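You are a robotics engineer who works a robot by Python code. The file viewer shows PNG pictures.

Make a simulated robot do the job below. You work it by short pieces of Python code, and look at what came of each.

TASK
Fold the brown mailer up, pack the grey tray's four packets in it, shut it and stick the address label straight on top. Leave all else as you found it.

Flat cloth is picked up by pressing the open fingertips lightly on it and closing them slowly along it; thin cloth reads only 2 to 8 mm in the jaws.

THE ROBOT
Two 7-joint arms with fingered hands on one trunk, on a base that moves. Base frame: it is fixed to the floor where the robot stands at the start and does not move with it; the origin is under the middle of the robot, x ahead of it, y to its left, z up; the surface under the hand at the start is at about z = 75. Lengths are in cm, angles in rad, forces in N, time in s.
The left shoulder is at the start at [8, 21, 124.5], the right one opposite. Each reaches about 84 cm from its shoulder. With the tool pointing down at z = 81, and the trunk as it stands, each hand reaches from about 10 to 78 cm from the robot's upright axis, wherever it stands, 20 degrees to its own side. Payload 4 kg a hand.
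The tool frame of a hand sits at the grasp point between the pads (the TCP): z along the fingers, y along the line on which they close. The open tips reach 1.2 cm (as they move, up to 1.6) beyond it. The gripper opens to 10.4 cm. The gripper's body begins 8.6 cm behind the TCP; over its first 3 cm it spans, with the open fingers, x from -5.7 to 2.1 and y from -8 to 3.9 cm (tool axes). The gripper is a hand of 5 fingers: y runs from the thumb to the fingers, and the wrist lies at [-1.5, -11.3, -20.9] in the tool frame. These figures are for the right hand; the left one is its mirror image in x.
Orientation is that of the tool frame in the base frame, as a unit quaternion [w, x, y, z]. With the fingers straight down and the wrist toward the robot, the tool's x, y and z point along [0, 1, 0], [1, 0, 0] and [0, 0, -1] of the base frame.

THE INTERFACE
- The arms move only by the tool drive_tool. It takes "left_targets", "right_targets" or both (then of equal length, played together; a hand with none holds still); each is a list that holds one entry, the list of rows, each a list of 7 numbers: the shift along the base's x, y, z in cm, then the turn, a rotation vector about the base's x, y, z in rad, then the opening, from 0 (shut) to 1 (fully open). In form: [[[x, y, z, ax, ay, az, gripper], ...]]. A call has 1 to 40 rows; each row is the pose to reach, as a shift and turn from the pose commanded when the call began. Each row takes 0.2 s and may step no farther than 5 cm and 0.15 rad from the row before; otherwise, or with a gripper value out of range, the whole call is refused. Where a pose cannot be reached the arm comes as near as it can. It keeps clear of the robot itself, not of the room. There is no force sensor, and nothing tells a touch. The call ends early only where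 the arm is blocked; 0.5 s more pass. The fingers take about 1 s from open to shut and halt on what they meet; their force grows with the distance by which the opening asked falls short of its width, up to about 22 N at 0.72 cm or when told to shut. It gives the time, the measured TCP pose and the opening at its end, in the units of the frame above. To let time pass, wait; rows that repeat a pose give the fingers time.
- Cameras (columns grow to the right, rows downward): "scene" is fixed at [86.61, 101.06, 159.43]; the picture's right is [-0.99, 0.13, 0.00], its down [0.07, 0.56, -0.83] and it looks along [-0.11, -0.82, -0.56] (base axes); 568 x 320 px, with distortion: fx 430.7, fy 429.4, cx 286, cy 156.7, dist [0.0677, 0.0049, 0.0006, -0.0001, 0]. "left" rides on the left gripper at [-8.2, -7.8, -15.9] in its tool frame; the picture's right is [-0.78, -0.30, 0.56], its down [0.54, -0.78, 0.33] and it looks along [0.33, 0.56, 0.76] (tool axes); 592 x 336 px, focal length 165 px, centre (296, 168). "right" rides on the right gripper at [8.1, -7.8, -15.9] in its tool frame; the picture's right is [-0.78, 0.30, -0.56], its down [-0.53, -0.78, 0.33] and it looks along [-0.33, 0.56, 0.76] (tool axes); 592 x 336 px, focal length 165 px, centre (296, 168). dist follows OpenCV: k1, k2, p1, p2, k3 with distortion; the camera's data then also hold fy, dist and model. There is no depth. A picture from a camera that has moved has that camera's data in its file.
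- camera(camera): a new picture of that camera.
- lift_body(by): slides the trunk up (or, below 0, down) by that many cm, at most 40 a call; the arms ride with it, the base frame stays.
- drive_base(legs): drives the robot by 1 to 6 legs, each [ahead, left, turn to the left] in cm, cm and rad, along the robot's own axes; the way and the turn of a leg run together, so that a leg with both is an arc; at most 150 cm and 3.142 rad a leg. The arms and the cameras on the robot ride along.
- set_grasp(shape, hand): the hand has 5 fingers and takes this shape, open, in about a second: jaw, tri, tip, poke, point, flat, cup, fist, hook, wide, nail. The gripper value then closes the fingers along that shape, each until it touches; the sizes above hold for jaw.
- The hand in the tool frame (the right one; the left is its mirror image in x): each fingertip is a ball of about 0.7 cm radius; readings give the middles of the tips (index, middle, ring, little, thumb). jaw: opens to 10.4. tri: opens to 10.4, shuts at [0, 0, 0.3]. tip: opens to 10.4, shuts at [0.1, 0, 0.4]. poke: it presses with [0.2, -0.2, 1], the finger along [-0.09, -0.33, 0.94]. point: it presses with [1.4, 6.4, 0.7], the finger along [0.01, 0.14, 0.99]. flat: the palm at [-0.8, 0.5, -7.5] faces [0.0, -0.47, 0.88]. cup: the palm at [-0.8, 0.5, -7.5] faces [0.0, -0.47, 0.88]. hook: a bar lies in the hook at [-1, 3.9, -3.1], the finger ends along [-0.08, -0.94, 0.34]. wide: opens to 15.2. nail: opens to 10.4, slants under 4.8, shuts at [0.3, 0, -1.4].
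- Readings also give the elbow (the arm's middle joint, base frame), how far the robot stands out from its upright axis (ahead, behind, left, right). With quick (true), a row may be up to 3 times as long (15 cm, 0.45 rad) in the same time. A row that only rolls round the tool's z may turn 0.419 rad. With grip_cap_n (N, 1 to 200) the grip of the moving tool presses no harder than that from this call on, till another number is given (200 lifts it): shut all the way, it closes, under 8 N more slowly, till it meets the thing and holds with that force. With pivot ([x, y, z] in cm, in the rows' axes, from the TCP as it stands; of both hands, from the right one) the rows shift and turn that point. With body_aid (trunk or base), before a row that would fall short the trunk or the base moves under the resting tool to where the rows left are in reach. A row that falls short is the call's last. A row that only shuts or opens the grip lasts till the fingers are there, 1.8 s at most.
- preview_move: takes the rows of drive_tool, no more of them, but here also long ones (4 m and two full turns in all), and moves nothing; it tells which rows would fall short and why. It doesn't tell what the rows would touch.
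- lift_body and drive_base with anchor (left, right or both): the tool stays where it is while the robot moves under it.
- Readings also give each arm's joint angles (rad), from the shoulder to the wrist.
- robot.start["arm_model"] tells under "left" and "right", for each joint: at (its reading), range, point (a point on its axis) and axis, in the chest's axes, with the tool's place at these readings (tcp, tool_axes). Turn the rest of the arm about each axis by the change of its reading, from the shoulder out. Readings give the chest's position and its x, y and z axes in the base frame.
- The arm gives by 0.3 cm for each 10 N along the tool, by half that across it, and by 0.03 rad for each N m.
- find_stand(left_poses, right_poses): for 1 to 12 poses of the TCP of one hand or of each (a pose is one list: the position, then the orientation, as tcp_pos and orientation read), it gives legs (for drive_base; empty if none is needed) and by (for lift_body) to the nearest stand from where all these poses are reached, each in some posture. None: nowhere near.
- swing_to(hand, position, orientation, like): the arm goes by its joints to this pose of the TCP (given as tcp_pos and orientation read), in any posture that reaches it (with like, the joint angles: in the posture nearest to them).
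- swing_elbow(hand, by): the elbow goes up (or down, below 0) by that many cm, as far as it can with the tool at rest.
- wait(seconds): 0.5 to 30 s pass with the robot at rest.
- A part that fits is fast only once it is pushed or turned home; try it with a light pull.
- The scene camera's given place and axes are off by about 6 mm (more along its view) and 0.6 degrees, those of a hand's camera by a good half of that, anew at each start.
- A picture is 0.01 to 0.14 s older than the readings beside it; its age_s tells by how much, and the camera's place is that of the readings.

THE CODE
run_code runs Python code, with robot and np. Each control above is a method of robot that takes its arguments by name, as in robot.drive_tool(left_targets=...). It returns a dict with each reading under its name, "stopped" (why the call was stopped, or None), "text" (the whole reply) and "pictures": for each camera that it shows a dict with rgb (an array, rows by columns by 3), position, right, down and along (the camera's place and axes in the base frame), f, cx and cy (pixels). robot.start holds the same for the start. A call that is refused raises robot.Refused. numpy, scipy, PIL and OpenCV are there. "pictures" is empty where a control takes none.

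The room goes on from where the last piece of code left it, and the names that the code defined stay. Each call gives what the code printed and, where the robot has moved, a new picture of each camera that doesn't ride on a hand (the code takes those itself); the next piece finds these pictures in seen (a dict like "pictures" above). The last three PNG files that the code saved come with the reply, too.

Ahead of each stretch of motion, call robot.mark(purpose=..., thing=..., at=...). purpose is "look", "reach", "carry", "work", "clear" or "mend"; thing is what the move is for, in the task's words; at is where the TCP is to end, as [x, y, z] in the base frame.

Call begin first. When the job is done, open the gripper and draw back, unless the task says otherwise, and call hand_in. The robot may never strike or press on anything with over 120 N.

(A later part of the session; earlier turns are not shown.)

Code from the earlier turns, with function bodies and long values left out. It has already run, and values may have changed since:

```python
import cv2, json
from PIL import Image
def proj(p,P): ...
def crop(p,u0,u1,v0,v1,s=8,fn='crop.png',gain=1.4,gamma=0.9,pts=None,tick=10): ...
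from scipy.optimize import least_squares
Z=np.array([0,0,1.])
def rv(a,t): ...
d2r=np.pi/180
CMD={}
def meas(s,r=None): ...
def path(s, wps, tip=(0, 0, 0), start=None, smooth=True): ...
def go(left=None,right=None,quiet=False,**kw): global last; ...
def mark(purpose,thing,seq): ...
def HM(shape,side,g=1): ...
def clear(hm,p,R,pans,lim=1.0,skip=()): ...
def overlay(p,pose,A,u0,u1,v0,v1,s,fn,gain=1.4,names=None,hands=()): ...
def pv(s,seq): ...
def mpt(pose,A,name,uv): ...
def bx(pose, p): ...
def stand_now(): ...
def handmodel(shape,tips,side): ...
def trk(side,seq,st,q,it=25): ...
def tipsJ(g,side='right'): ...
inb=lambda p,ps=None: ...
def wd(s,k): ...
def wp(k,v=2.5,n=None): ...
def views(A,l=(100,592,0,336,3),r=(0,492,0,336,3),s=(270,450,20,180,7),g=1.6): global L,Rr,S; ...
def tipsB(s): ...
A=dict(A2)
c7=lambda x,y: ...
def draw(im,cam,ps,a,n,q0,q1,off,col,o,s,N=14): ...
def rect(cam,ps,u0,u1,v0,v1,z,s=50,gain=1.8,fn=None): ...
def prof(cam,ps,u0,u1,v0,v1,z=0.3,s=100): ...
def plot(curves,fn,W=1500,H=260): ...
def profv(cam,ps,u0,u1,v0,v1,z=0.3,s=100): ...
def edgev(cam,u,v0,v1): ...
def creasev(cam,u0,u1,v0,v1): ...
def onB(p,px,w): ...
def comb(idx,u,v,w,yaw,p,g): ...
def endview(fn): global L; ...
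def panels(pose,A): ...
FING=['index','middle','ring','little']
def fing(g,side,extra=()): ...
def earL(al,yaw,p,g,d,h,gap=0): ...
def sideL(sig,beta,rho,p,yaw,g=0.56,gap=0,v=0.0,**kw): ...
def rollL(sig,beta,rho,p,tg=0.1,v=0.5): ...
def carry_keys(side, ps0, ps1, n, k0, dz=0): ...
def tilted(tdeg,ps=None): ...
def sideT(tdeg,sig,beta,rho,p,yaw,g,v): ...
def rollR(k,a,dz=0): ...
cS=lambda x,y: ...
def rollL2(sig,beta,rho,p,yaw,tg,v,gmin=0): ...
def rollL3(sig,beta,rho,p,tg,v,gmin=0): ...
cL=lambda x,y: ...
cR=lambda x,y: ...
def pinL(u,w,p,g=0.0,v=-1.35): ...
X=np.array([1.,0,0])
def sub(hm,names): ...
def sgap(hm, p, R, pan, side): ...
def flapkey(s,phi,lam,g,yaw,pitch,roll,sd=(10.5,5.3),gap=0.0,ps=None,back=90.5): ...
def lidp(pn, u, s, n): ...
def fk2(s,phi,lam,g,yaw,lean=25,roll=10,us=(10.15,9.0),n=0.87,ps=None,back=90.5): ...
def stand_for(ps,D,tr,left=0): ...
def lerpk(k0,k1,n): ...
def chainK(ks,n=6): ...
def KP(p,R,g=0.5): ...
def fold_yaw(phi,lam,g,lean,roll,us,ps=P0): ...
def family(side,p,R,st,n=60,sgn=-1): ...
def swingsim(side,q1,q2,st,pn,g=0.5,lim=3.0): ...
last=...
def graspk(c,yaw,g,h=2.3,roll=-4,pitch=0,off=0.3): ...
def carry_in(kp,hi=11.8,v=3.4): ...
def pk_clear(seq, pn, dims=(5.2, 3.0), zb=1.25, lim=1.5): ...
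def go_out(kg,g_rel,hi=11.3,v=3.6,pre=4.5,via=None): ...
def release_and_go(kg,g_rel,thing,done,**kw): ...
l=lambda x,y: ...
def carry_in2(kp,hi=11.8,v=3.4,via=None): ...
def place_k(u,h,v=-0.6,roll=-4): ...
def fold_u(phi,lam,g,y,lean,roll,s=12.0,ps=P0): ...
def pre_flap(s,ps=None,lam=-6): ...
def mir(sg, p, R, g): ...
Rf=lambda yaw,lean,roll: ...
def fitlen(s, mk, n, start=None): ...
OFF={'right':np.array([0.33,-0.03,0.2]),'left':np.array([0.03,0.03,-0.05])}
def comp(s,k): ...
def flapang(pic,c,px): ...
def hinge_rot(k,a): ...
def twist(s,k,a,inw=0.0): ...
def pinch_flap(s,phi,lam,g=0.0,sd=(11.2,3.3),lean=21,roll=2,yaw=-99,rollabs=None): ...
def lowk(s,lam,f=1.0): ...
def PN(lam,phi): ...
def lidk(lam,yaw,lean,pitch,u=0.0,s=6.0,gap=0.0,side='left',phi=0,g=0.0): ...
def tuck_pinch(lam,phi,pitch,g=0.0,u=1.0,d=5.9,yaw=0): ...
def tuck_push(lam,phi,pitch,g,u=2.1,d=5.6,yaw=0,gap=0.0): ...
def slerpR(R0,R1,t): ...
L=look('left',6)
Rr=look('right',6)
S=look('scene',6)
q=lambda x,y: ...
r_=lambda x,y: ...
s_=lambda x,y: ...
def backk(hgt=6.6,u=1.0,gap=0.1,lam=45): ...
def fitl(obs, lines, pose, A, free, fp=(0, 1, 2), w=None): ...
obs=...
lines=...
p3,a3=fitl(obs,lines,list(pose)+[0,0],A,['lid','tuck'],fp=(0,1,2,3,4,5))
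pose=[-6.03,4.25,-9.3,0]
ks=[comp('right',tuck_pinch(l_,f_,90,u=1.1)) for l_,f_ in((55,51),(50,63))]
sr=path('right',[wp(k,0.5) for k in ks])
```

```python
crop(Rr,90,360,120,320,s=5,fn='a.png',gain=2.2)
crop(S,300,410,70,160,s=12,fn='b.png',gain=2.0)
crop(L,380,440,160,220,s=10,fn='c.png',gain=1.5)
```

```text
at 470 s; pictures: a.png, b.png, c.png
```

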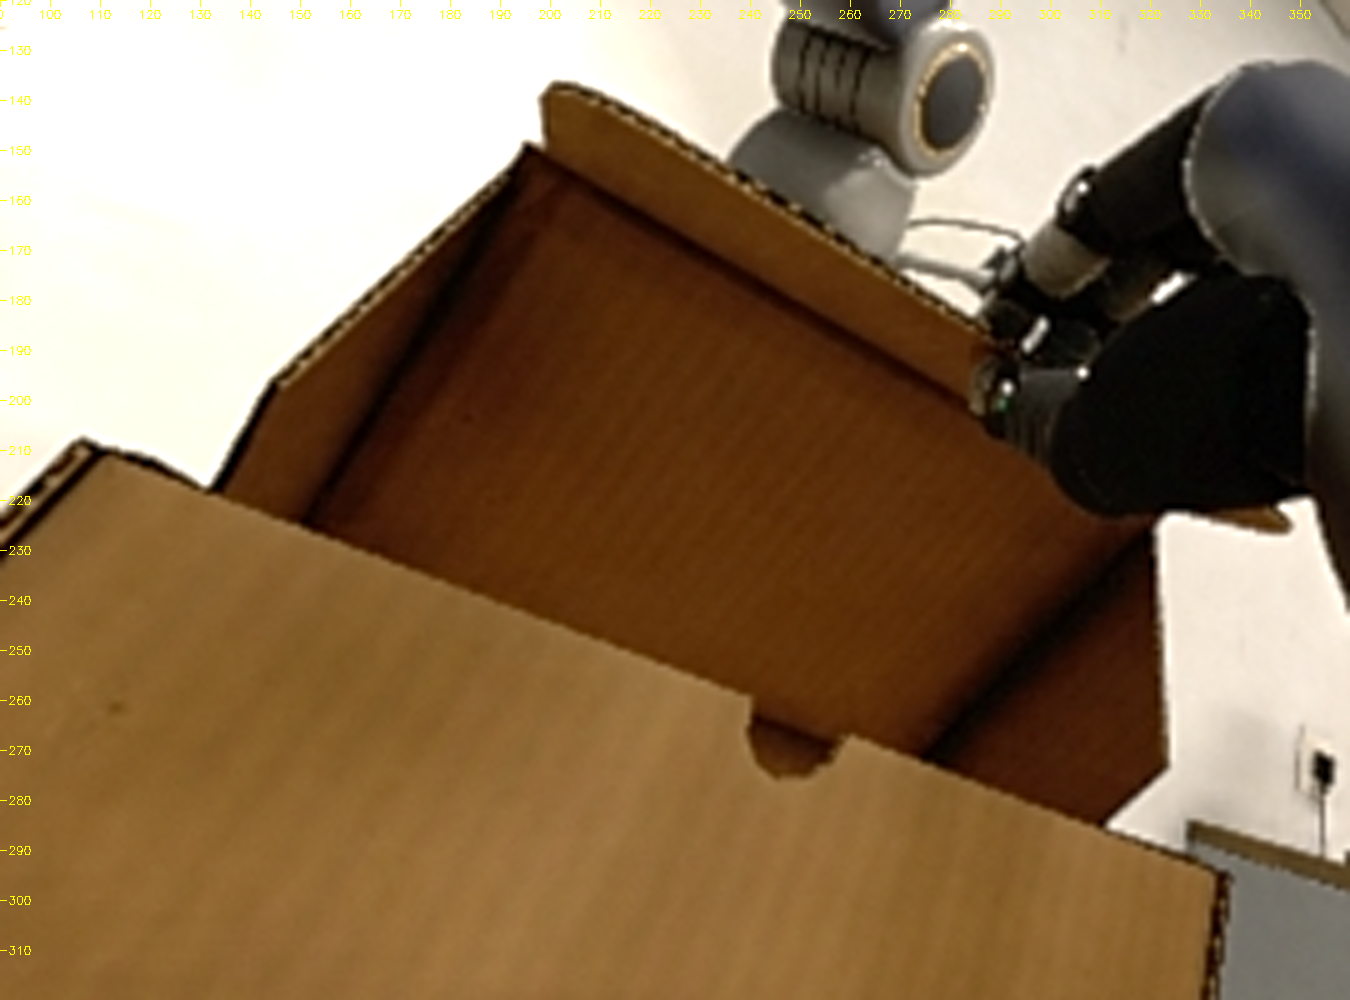

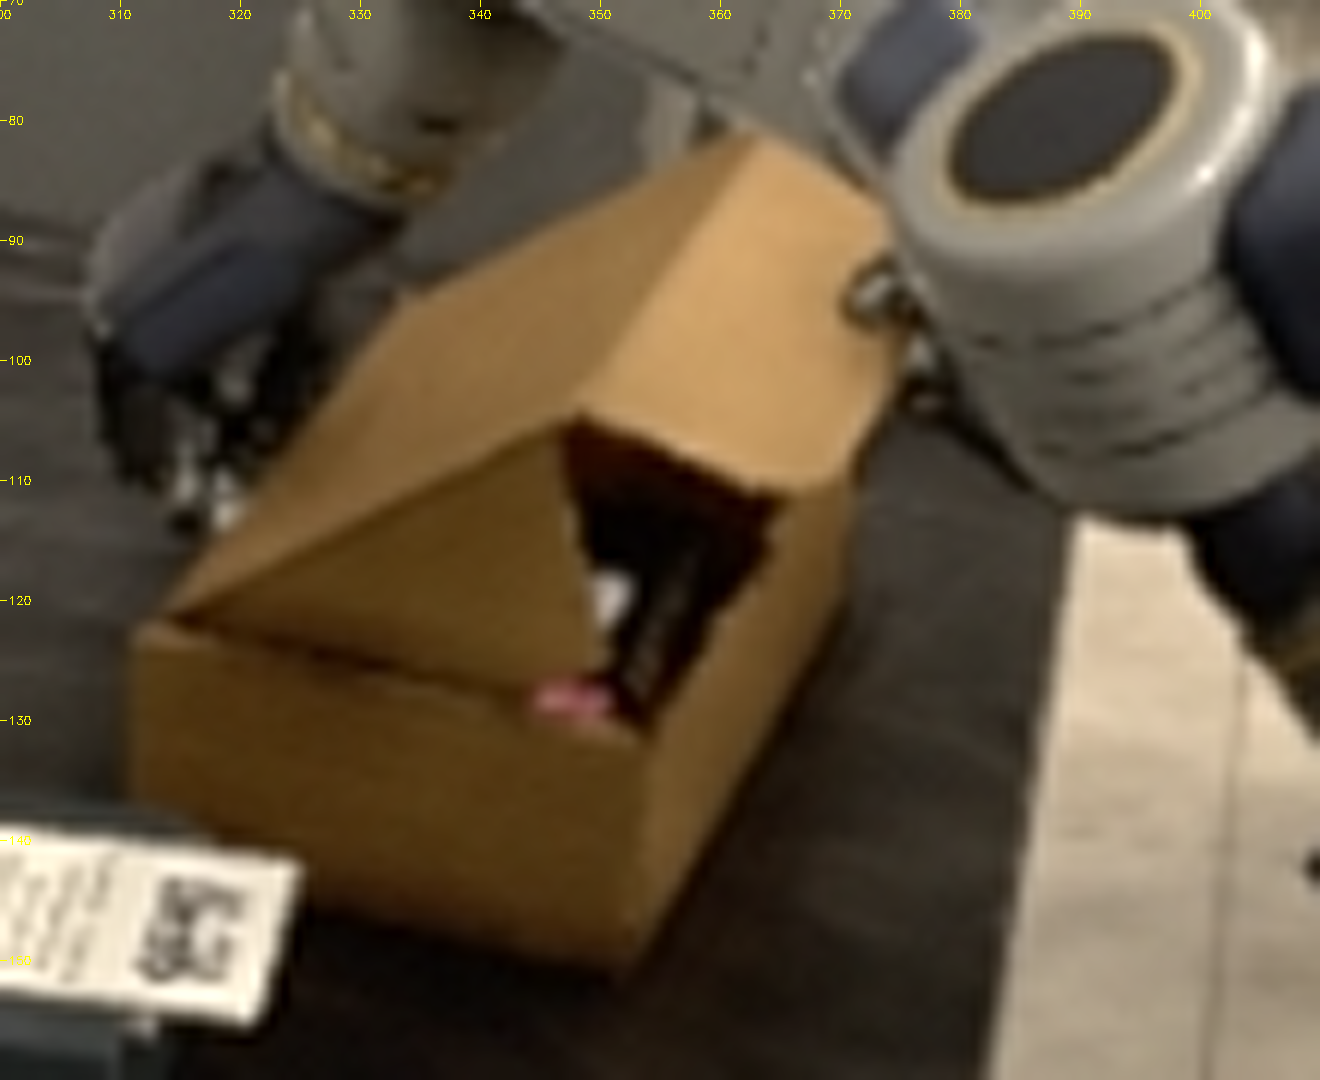

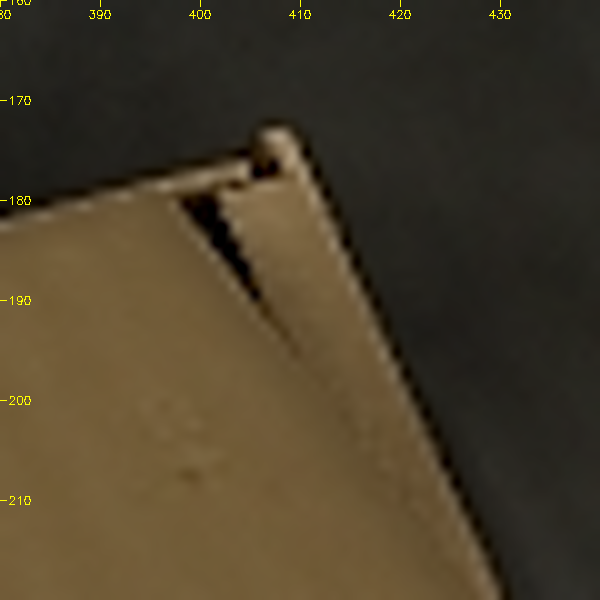

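```python
obs=[(Rr,'lid',(-11.05,30.15),(195.5,149.5)),(Rr,'sL',(-19.8,-7.75),(106.5,208.5)),(Rr,'sR',(19.8,-7.75),(335,295)),(Rr,'dL',(-18,27.1),(145.5,196.5)),(Rr,'dR',(18,27.1),(323.5,273)),
 (S,'lid',(-11.05,30.15),(347,104.6)),(S,'lid',(11.05,30.15),(362.8,81)),(S,'base',(-12.2,-7.7),(352,150.7)),(S,'sL',(-19.8,7.75),(311.3,122.7)),(L,'sR',(19.8,7.75),(408,173.3))]
lines=[(Rr,'tuck',(-9,37.55),(9,37.55),(230,150)),(Rr,'tuck',(-9,37.55),(9,37.55),(280,181.5)),(S,'tuck',(-10.8,30.15),(-10.6,36.3),(361,110.3)),(S,'tuck',(-9,37.55),(9,37.55),(373,103))]
p1,a1=fitl(obs,lines,pose,A,['lid','tuck'])
p2,a2=fitl(obs,lines,pose,A,['lid','tuck'],fp=(0,1,2,3))
def side(items,fn='a.png',s=45,v0=-20,v1=13,h0=0,h1=26):
    im=np.full((int((h1-h0)*s),int((v1-v0)*s),3),255,np.uint8);q=lambda p:(int((p[1]-v0)*s),int((h1-p[2])*s))
    for v in range(v0,v1): cv2.line(im,q([0,v,h0]),q([0,v,h1]),(235,235,235),1);cv2.putText(im,str(v),(q([0,v,0])[0]-8,12),0,0.4,(0,0,0),1)
    for h in range(h0,h1): cv2.line(im,q([0,v0,h]),q([0,v1,h]),(235,235,235),1);cv2.putText(im,str(h),(2,q([0,0,h])[1]+4),0,0.4,(0,0,0),1)
    cols=[(200,0,0),(0,150,0),(0,0,220),(200,120,0),(150,0,150),(0,150,150)]
    for i,(pn_,hands) in enumerate(items):
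        c=cols[i%6]
        for n in('base','front','back','lid','tuck','dR'):
            R,t,poly=pn_[n];P=[inb(R@np.array([*x,0.])+t) for x in poly]
            for a,b in zip(P,P[1:]+P[:1]):cv2.line(im,q(a),q(b),c,1 if n=='dR' else 2)
        for hm,k in hands:
            for sp,l in zip(*hm):
                if l in('index','middle','thumb','ring','palm'):cv2.circle(im,q(inb(k[0]+k[1]@sp[:3])),int(sp[3]*s),c,1)
    Image.fromarray(im).save(fn)
print(tipsB('right'))
```

```text
pose [-6.13  4.51 -8.22  0.  ] {'lid': np.float64(49.6), 'tuck': np.float64(51.8)} res [-0.7 -0.3 -3.7  5.2  0.1  4.   0.8  1.3 -1.   0.5 -0.3 -0.9  1.3 -3.4
  0.6  0.4  0.4  0.5  0.3 -1.3 -0.3 -0.   1.7  0.2]
pose [-6.21  4.51 -8.39  0.34] {'lid': np.float64(51.0), 'tuck': np.float64(51.8)} res [-0.9 -1.8 -0.8  0.3  0.3  0.5 -0.1  0.6 -1.   0.2  0.2 -0.9  2.  -3.3
  0.5 -0.3  0.3 -0.3  1.  -1.7 -0.3  0.   1.5 -0.5]
[[  0.23  -9.67  16.39]
 [  1.95  -9.59  16.56]
 [  3.63 -10.22  16.51]
 [  5.06 -11.26  16.41]
 [  0.82  -9.87  15.26]]
at 470 s; pictures: none, as the robot has not moved
```

```python
pose=[-6.2,4.52,-8.4,0];Rb=rv(Z,pose[2]*d2r);A['lid']=50.5;A['tuck']=52
hmL=handmodel('jaw',np.array(last['left_fingertips']),'left');pL,RL=meas('left')
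print(tipsB('left'),inb(pL))
for lam in (40,43,46,50): print(lam,sgap(hmL,pL,RL,PN(lam,60)['lid'],-1),sgap(hmL,pL,RL,PN(lam,60)['back'],-1))
def rotL(a,dv=0,dh=0,piv=(0,8.4,6.7),base=None):
    p,R=base or (pL,RL)
    c=bx(pose,piv);Rh=Rb@rv(X,a*d2r)@Rb.T;return [c+Rh@(p-c)+Rb@np.array([0,dv,dh]),Rh@R,0.0]
for a in (0,8,16,24,32):
    k=rotL(a)
    lams=np.arange(30,90,0.5);g_=[sgap(hmL,k[0],k[1],PN(l_,105)['lid'],-1) for l_ in lams];i=next(i for i,x in enumerate(g_) if x[0]>=-0.05) if any(x[0]>=-0.05 for x in g_) else -1
    print(a,lams[i],g_[i],g_[max(i-4,0)],'back',sgap(hmL,k[0],k[1],PN(60,105)['back'],-1),'wd',round(wd('left',k),1))
side([(PN(45,104),[(hmL,rotL(0)),(HM('jaw','right',0.27),tuck_push(45,104,62,0.27,u=2.3,d=5.6))]),(PN(64,108),[(hmL,rotL(22)),(HM('jaw','right',0.27),tuck_push(64,108,62,0.27,u=2.3,d=4.2))])])
```

```text
[[ 1.46  8.26  6.86]
 [-0.1   8.67  6.08]
 [-1.81  7.99  6.37]
 [-3.45  7.97  7.22]
 [ 0.54  8.59  6.96]] [0.95587642 8.05830973 7.06      ]
40 (np.float64(-0.060062215221138165), np.str_('thumb'), array([ 0.6, 15. ])) (np.float64(-0.4175537861351579), np.str_('little'), array([-3.5, 14.7]))
43 (np.float64(-0.06006221522113461), np.str_('thumb'), array([ 0.6, 14.9])) (np.float64(-0.4175537861351579), np.str_('little'), array([-3.5, 14.7]))
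46 (np.float64(-0.060062215221137055), np.str_('thumb'), array([ 0.6, 14.9])) (np.float64(-0.4175537861351579), np.str_('little'), array([-3.5, 14.7]))
50 (np.float64(-0.06006221522113728), np.str_('thumb'), array([ 0.6, 14.9])) (np.float64(-0.4175537861351579), np.str_('little'), array([-3.5, 14.7]))
0 89.5 (np.float64(-0.060062215221136056), np.str_('thumb'), array([ 0.6, 14.5])) (np.float64(-0.0600622152211365), np.str_('thumb'), array([ 0.6, 15.1])) back (np.float64(-0.4175537861351579), np.str_('little'), array([-3.5, 14.7])) wd 55.7
8 89.5 (np.float64(-0.25478258756788086), np.str_('thumb'), array([ 0.6, 14.7])) (np.float64(-2.198632132879411), np.str_('wrist'), array([-2.9, 30.9])) back (np.float64(-0.48663390222672964), np.str_('little'), array([-3.5, 14.6])) wd 53.5
16 89.5 (np.float64(-0.452631510086527), np.str_('thumb'), array([ 0.6, 14.9])) (np.float64(-4.147164262667598), np.str_('wrist'), array([-2.8, 29.3])) back (np.float64(-0.5461034978034709), np.str_('little'), array([-3.5, 14.5])) wd 51.8
24 89.5 (np.float64(-0.6523217390669934), np.str_('thumb'), array([ 0.6, 15.1])) (np.float64(-6.288776058795555), np.str_('wrist'), array([-2.8, 29.1])) back (np.float64(-0.6523217390669901), np.str_('thumb'), array([ 0.6, 15.4])) wd 50.6
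32 89.5 (np.float64(-0.8491897054511932), np.str_('thumb'), array([ 0.6, 15.3])) (np.float64(-9.424871474936248), np.str_('wrist'), array([-2.9, 30. ])) back (np.float64(-0.8491897054511919), np.str_('thumb'), array([ 0.6, 15.3])) wd 50.1
at 470 s; pictures: a.png
```

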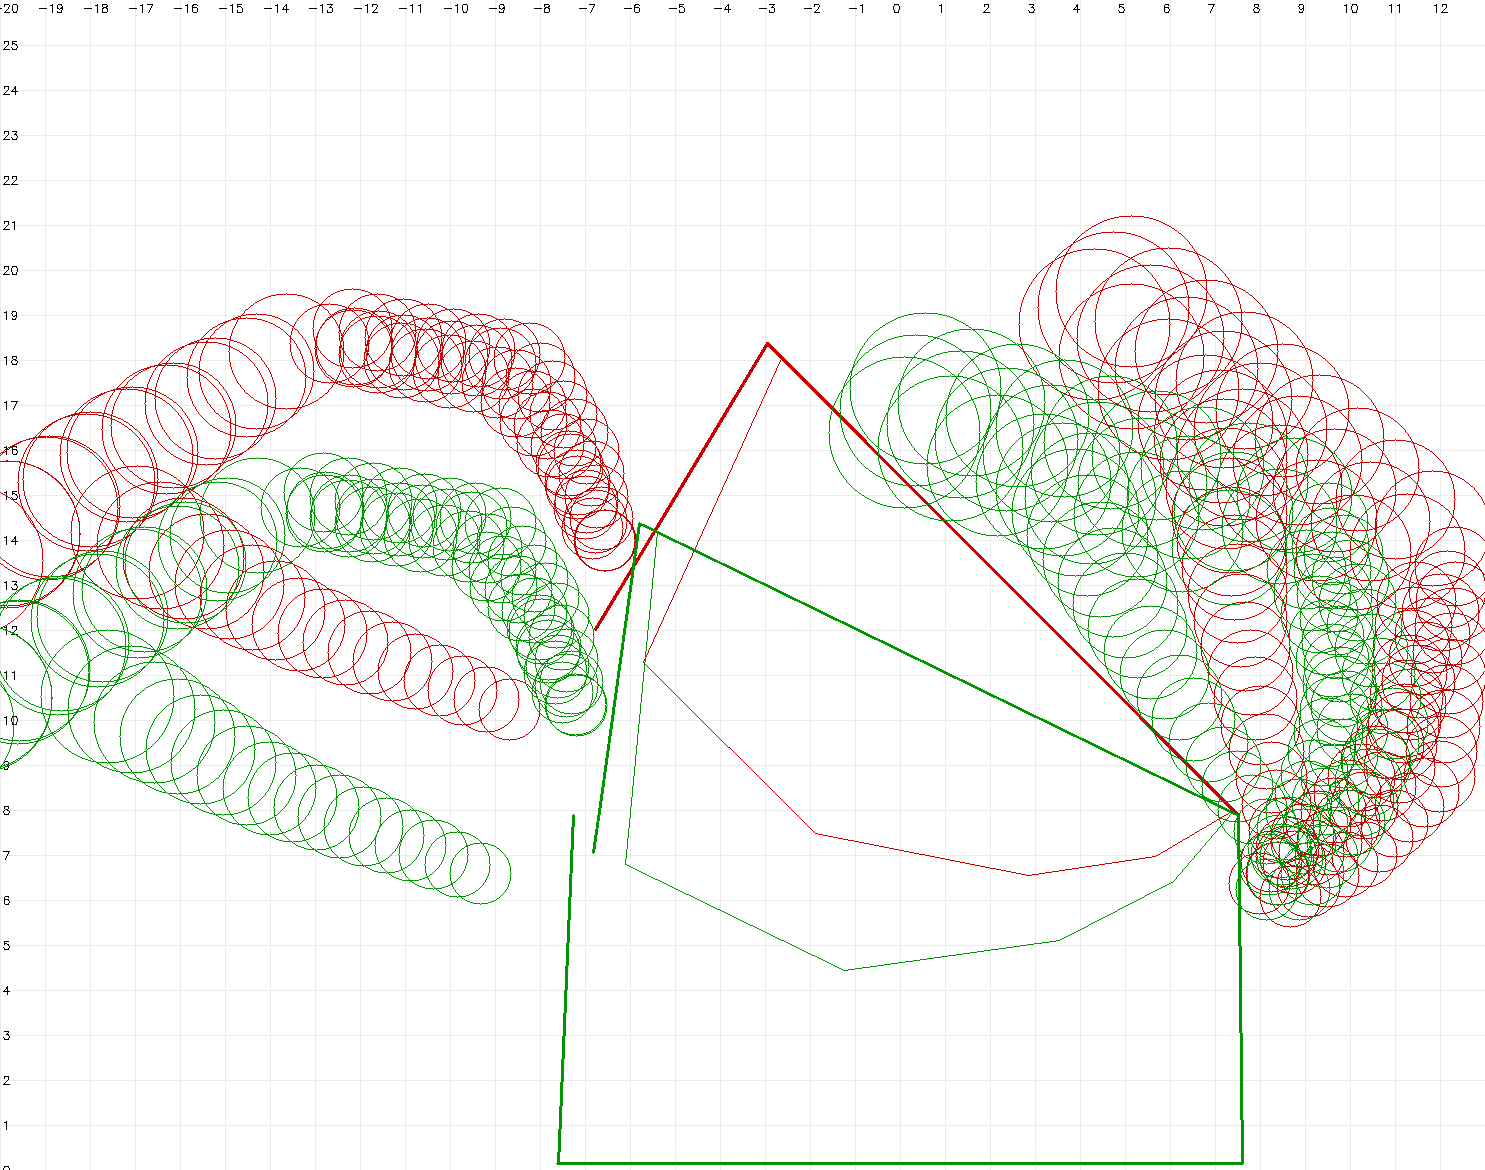

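```python
pose=[-6.2,4.52,-8.4,0.3];Rb=rv(Z,pose[2]*d2r)
pR,RR_=meas('right');OFF['right']=pR-CMD['right'][0];print(OFF['right'].round(2))
print('now',inb(pR).round(2),'model',inb(tuck_pinch(51,52,90,u=0.85,d=6.2)[0]-[0,0,0.5]).round(2))
def pinchk(l_,f_,pt,g=0.0):
    k=tuck_pinch(l_,f_,pt,g,u=0.85,d=6.2);k[0]=k[0]-k[1][:,1]*0.5;return k
ST=[(47,72),(45,85),(45,95),(47,103)]
KS=[pinchk(47,72,90),pinchk(45,85,90,0.03),tuck_push(45,95,80,0.2,u=1.9,d=5.9),tuck_push(47,103,70,0.25,u=1.9,d=5.5)]
for st,k in zip(ST,KS):
    hm=HM('jaw','right',k[2]);print(st,inb(k[0]).round(2),'mid tip',inb(k[0]+k[1]@tipsJ(k[2])[1]).round(2),'thumb',inb(k[0]+k[1]@tipsJ(k[2])[4]).round(2),clear(hm,k[0],k[1],PN(*st),1.0),[ (n,np.round(sgap(sub(hm,[n]),k[0],k[1],PN(*st)['tuck'],-1)[0],2)) for n in FING])
side([(PN(*st),[(sub(HM('jaw','right',k[2]),['middle','thumb']),k)]) for st,k in zip(ST,KS)],v0=-16,v1=2,h0=6,h1=22,s=75)
```

```text
[ 0.06 -0.33  0.43]
now [  0.89 -10.34  15.36] model [  0.85 -10.36  15.61]
(47, 72) [ 0.85 -9.06 14.78] mid tip [ 1.95 -8.66 15.48] thumb [ 0.85 -8.76 13.98] ['tuck-index -0.7'] [('index', np.float64(-0.71)), ('middle', np.float64(-0.71)), ('ring', np.float64(-0.43)), ('little', np.float64(0.33))]
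(45, 85) [ 0.85 -8.03 14.17] mid tip [ 1.95 -7.63 15.03] thumb [ 0.85 -7.73 13.22] ['tuck-middle -0.6'] [('index', np.float64(-0.62)), ('middle', np.float64(-0.62)), ('ring', np.float64(-0.29)), ('little', np.float64(0.64))]
(45, 95) [ 0.8  -8.06 13.02] mid tip [ 1.9  -7.37 14.67] thumb [ 0.8  -8.11 11.16] ['tuck-middle 0.0'] [('index', np.float64(-0.01)), ('middle', np.float64(-0.03)), ('ring', np.float64(0.37)), ('little', np.float64(1.58))]
(47, 103) [ 0.8  -7.83 12.19] mid tip [ 1.9  -6.77 13.93] thumb [ 0.8  -8.29 10.12] ['tuck-middle 0.0'] [('index', np.float64(-0.01)), ('middle', np.float64(-0.03)), ('ring', np.float64(0.38)), ('little', np.float64(1.75))]
at 470 s; pictures: a.png
```

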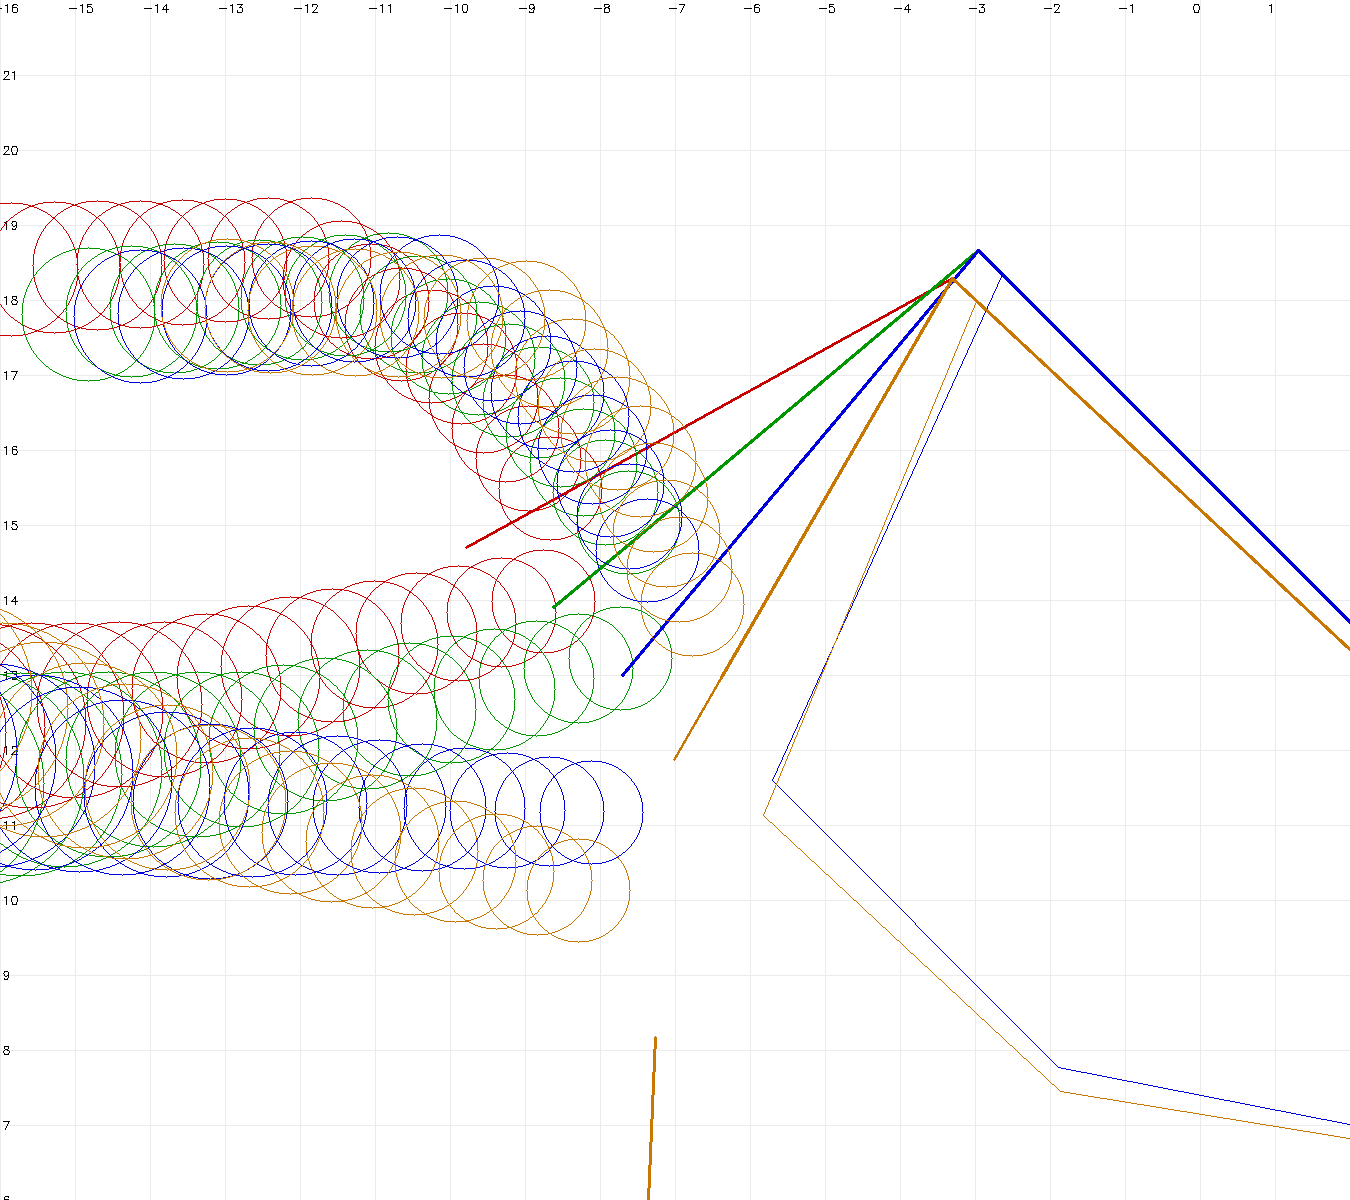

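```python
ST=[(47,72),(44,86),(43,98),(45,104),(48,106)]
KS=[pinchk(47,72,90),pinchk(44,86,93,0.0),tuck_push(43,98,93,0.07,u=1.9,d=5.8,gap=-0.25),tuck_push(45,104,80,0.2,u=1.9,d=5.6,gap=-0.1),tuck_push(48,106,72,0.25,u=1.9,d=5.4,gap=-0.1)]
for st,k in zip(ST,KS):
    hm=HM('jaw','right',k[2]);print(st,inb(k[0]).round(2),'mid tip',inb(k[0]+k[1]@tipsJ(k[2])[1]).round(2),'thumb',inb(k[0]+k[1]@tipsJ(k[2])[4]).round(2),'thumb gap',np.round(sgap(sub(hm,['thumb']),k[0],k[1],PN(*st)['tuck'],1)[0],2),clear(hm,k[0],k[1],PN(*st),1.5,skip=('tuck',)))
side([(PN(*st),[(sub(HM('jaw','right',k[2]),['middle','thumb']),k)]) for st,k in zip(ST,KS)],v0=-16,v1=2,h0=6,h1=22,s=75)
sr=path('right',[wp(comp('right',k),0.6,2) for k in KS])
print(len(sr),pv('right',sr))
print(trk('right',sr,stand_now(),np.array(last['right_joints']))[:3] if 'right_joints' in last else list(last.keys()))
```

```text
(47, 72) [ 0.85 -9.06 14.78] mid tip [ 1.95 -8.66 15.48] thumb [ 0.85 -8.76 13.98] thumb gap 0.09 []
(44, 86) [ 0.85 -7.82 14.34] mid tip [ 1.95 -7.45 15.06] thumb [ 0.85 -7.47 13.56] thumb gap -0.08 []
(43, 98) [ 0.8  -7.01 13.79] mid tip [ 1.9  -6.67 14.87] thumb [ 0.8  -6.66 12.64] thumb gap -0.11 []
(45, 104) [ 0.8  -7.14 12.59] mid tip [ 1.9  -6.45 14.23] thumb [ 0.8  -7.19 10.72] thumb gap 0.8 []
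(48, 106) [ 0.8  -7.49 11.78] mid tip [ 1.9  -6.5  13.56] thumb [ 0.8  -7.88  9.7 ] thumb gap 1.25 ['front-thumb 0.8']
11 every row is in reach
['stopped', 'text', 'clock', 'left_tcp_pos', 'left_orientation', 'left_gripper_width', 'left_shape', 'left_fingertips', 'left_joint angles', 'left_elbow', 'right_tcp_pos', 'right_orientation', 'right_gripper_width', 'right_shape', 'right_fingertips', 'right_joint angles', 'right_elbow', "right joints allow a turn about the tool's z of", 'trunk travel left (down, up)', 'robot x, y, heading', 'stands out', 'chest position', 'chest axes', 'pictures']
at 470 s; pictures: scene, a.png
```

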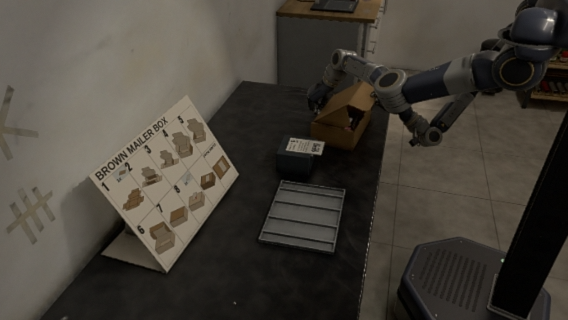

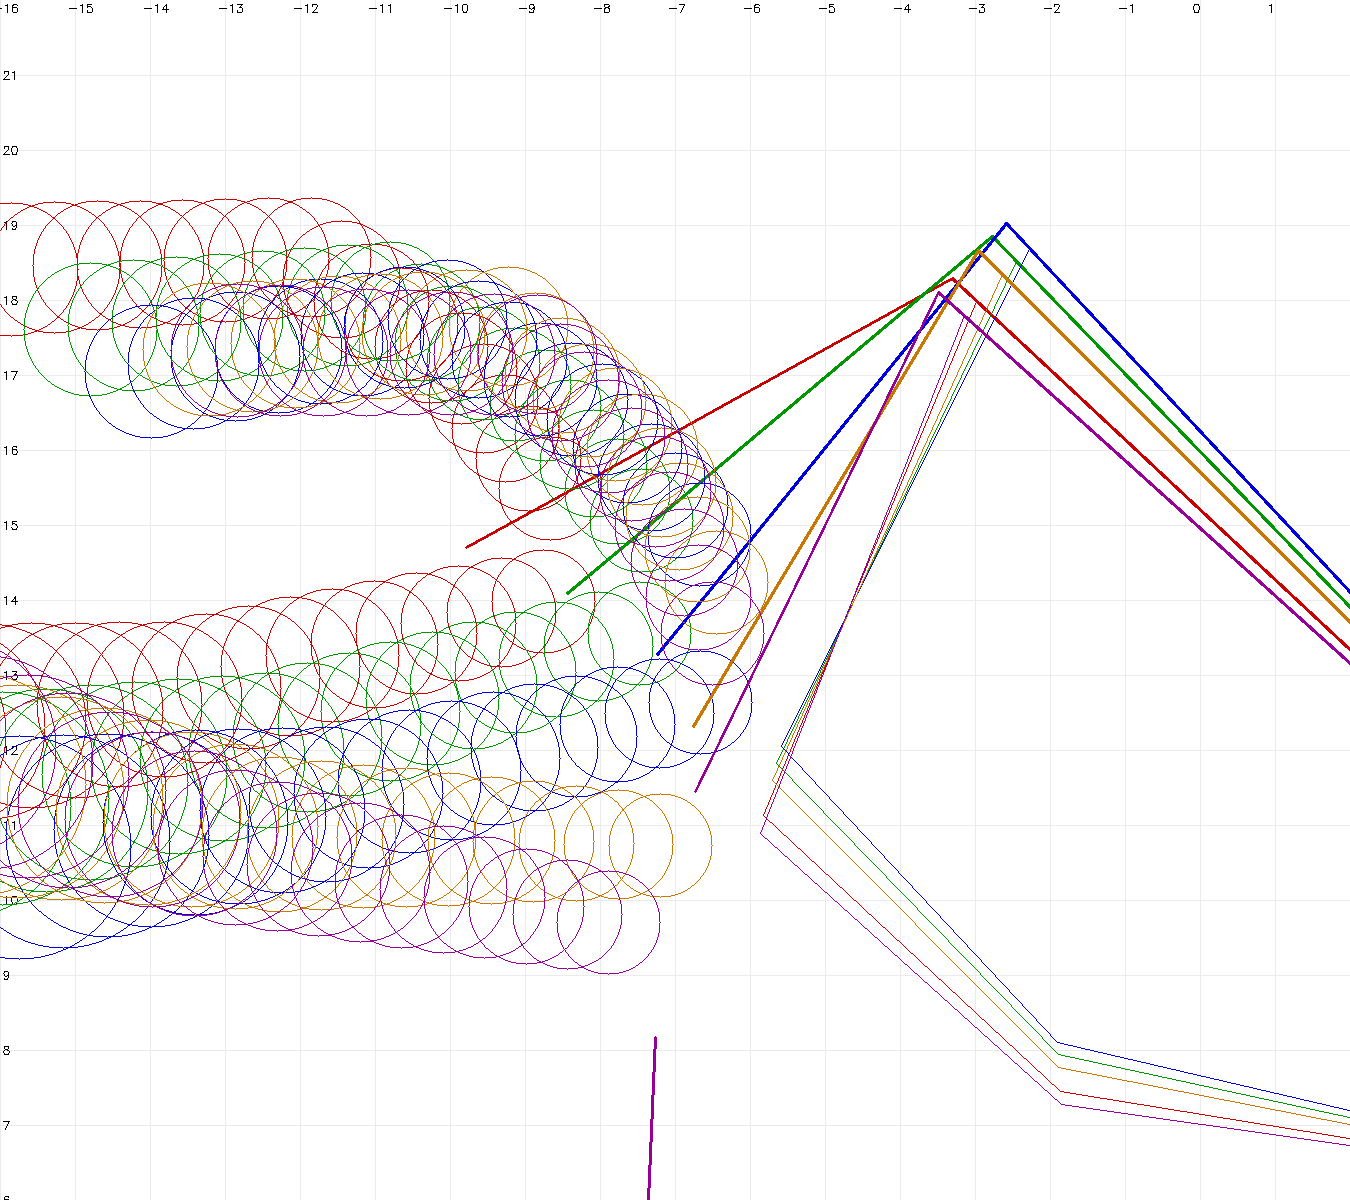

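```python
sr=path('right',[wp(comp('right',k),0.7,1.6) for k in KS[:3]])
for i,k in enumerate(sr): k[2]=0.0 if i<len(sr)-1 else 0.07
print(len(sr),[inb(k[0]+OFF['right']).round(1) for k in sr])
mark('work','tuck flap of the mailer',sr)
go(None,sr)
A['lid']=43;A['tuck']=98
views(A)
print(tipsB('right'));print(tipsB('left'))
```

```text
6 [array([ 0.9, -9.8, 15.1]), array([ 0.9, -9.2, 14.8]), array([ 0.9, -8.6, 14.6]), array([ 0.9, -8. , 14.4]), array([ 0.8, -7.4, 14.1]), array([ 0.8, -7. , 13.8])]
stopped: None t 471.6
left [-3.98 12.4   7.16] y [-0.04  0.98 -0.2 ] z [ 0.21 -0.19 -0.96] w 0.0 q [-0.04  1.15 -1.16  0.64  0.7  -1.06  1.12] elb [-34. -13.  32.]
right [-6.17 -2.25 13.7 ] y [-0.   -0.07  1.  ] z [0.15 0.99 0.07] w 0.68 q [ 0.33  0.52 -1.84  0.91 -1.79 -1.66  2.47] elb [ 10. -38.  19.]
left err [-0.35  0.4   0.28] 0.007 tips [[-0.48, 0.03, 0.3], [1.07, 0.98, 0.59], [2.74, 0.52, 0.17], [4.19, 0.7, -1.2], [0.43, 0.51, -0.1]]
right err [ 0.33 -0.05  0.34] 0.017 tips [[0.46, 1.65, 0.52], [-1.18, 1.88, 0.48], [-2.81, 1.36, 0.02], [-4.2, 1.24, -1.17], [-0.02, -0.84, 0.33]]
[[ 0.57 -6.28 15.38]
 [ 2.21 -6.34 15.6 ]
 [ 3.84 -6.77 15.04]
 [ 5.22 -7.95 14.83]
 [ 1.03 -6.3  12.88]]
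[[ 1.57  8.21  6.96]
 [-0.02  8.73  6.18]
 [-1.62  7.97  6.34]
 [-3.37  8.03  7.33]
 [ 0.52  8.53  7.07]]
at 472 s; pictures: scene, a.png, b.png, c.png
```

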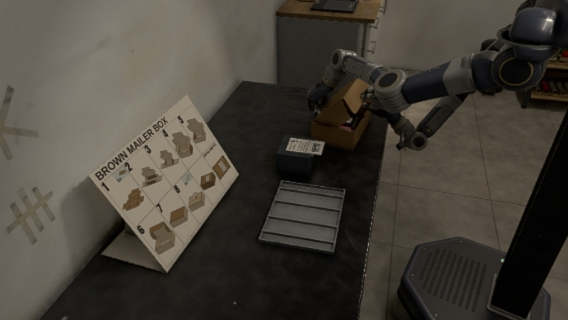

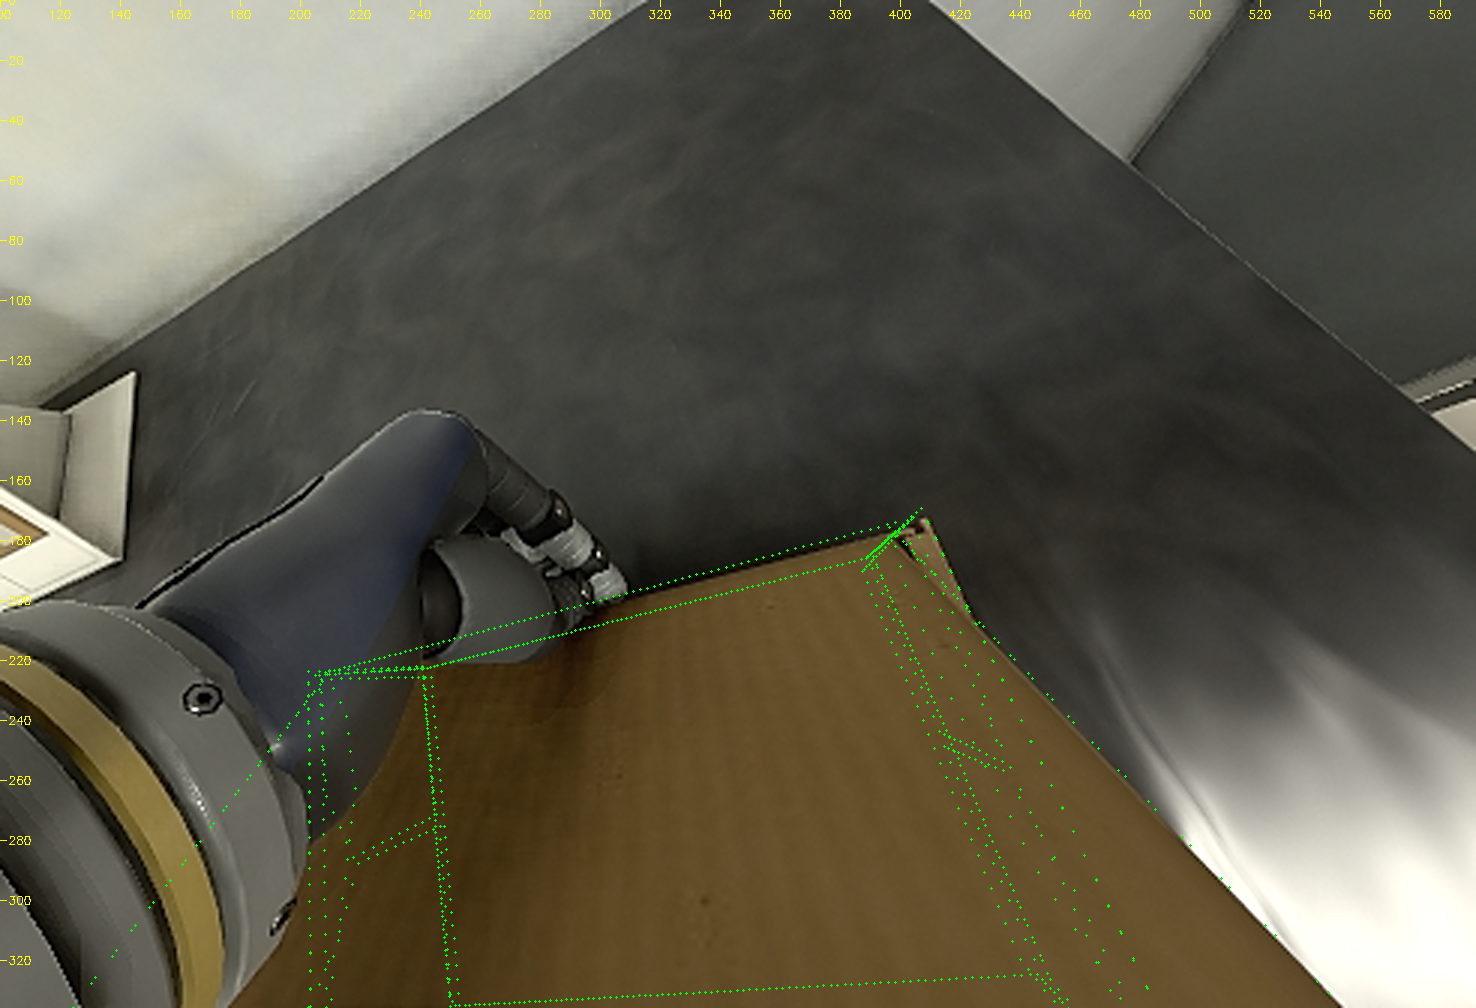

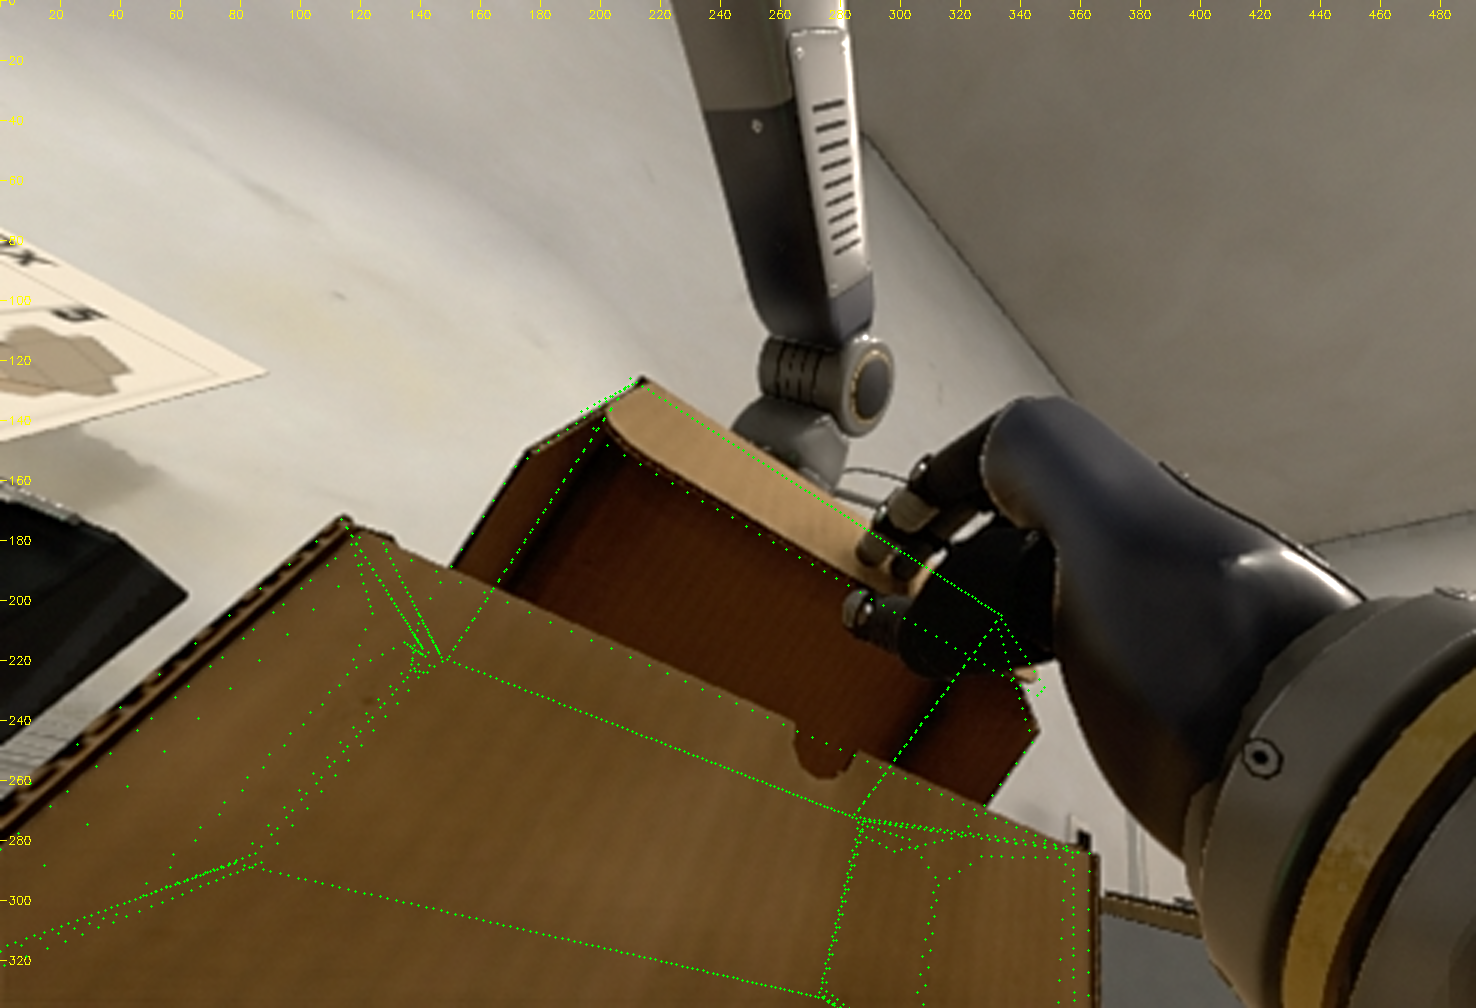

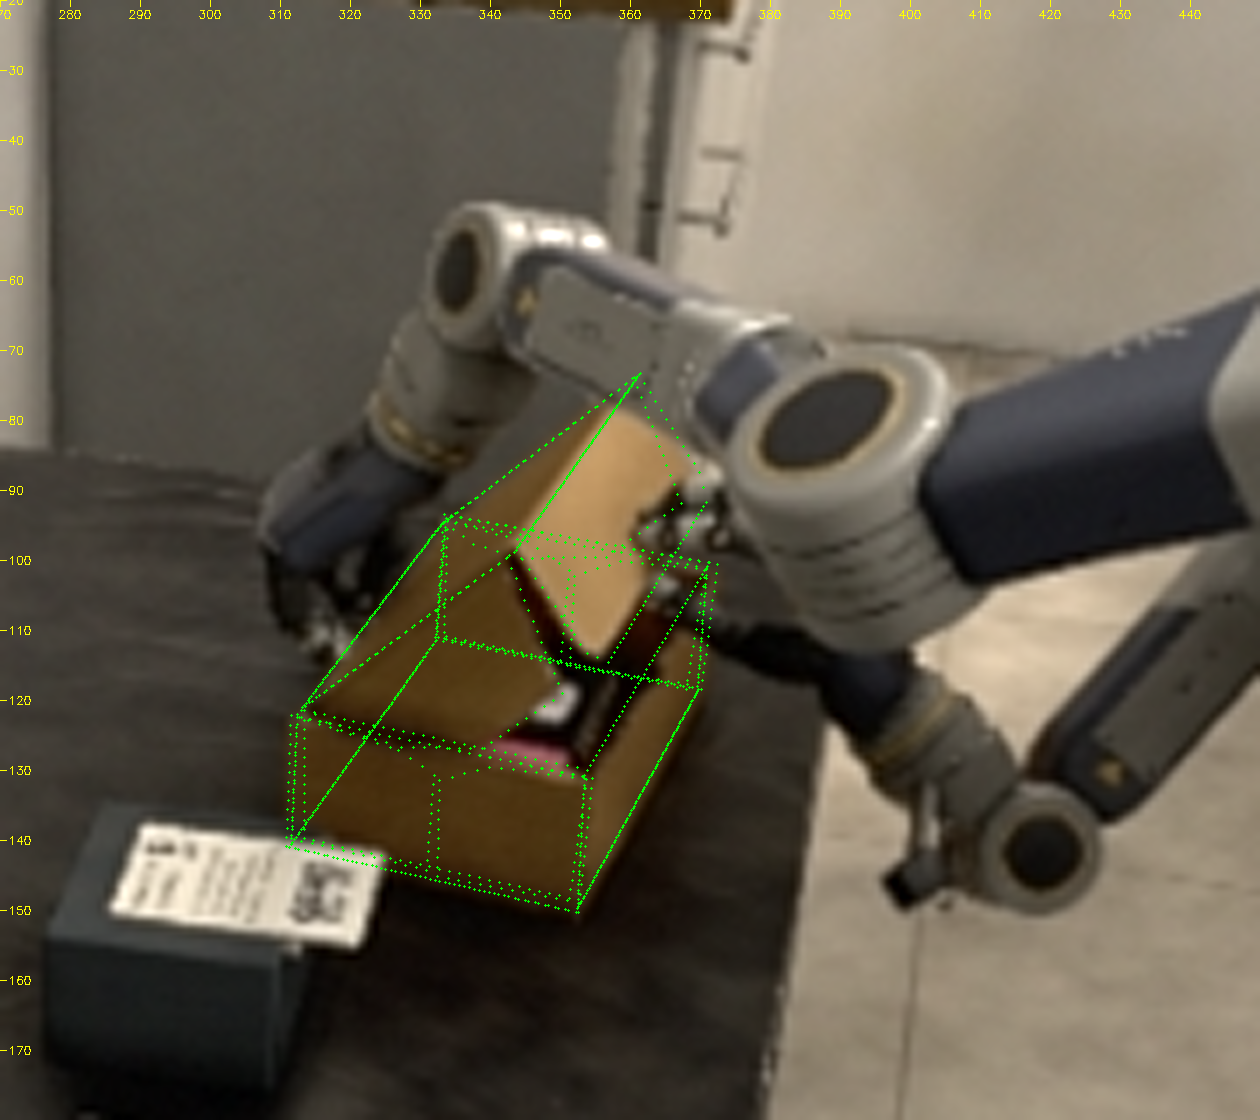

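```python
crop(Rr,100,380,110,300,s=5,fn='a.png',gain=2.0)
crop(S,300,410,70,160,s=12,fn='b.png',gain=2.0)
crop(Rr,270,330,160,220,s=16,fn='c.png',gain=2.5,gamma=0.7)
```

```text
at 472 s; pictures: a.png, b.png, c.png
```

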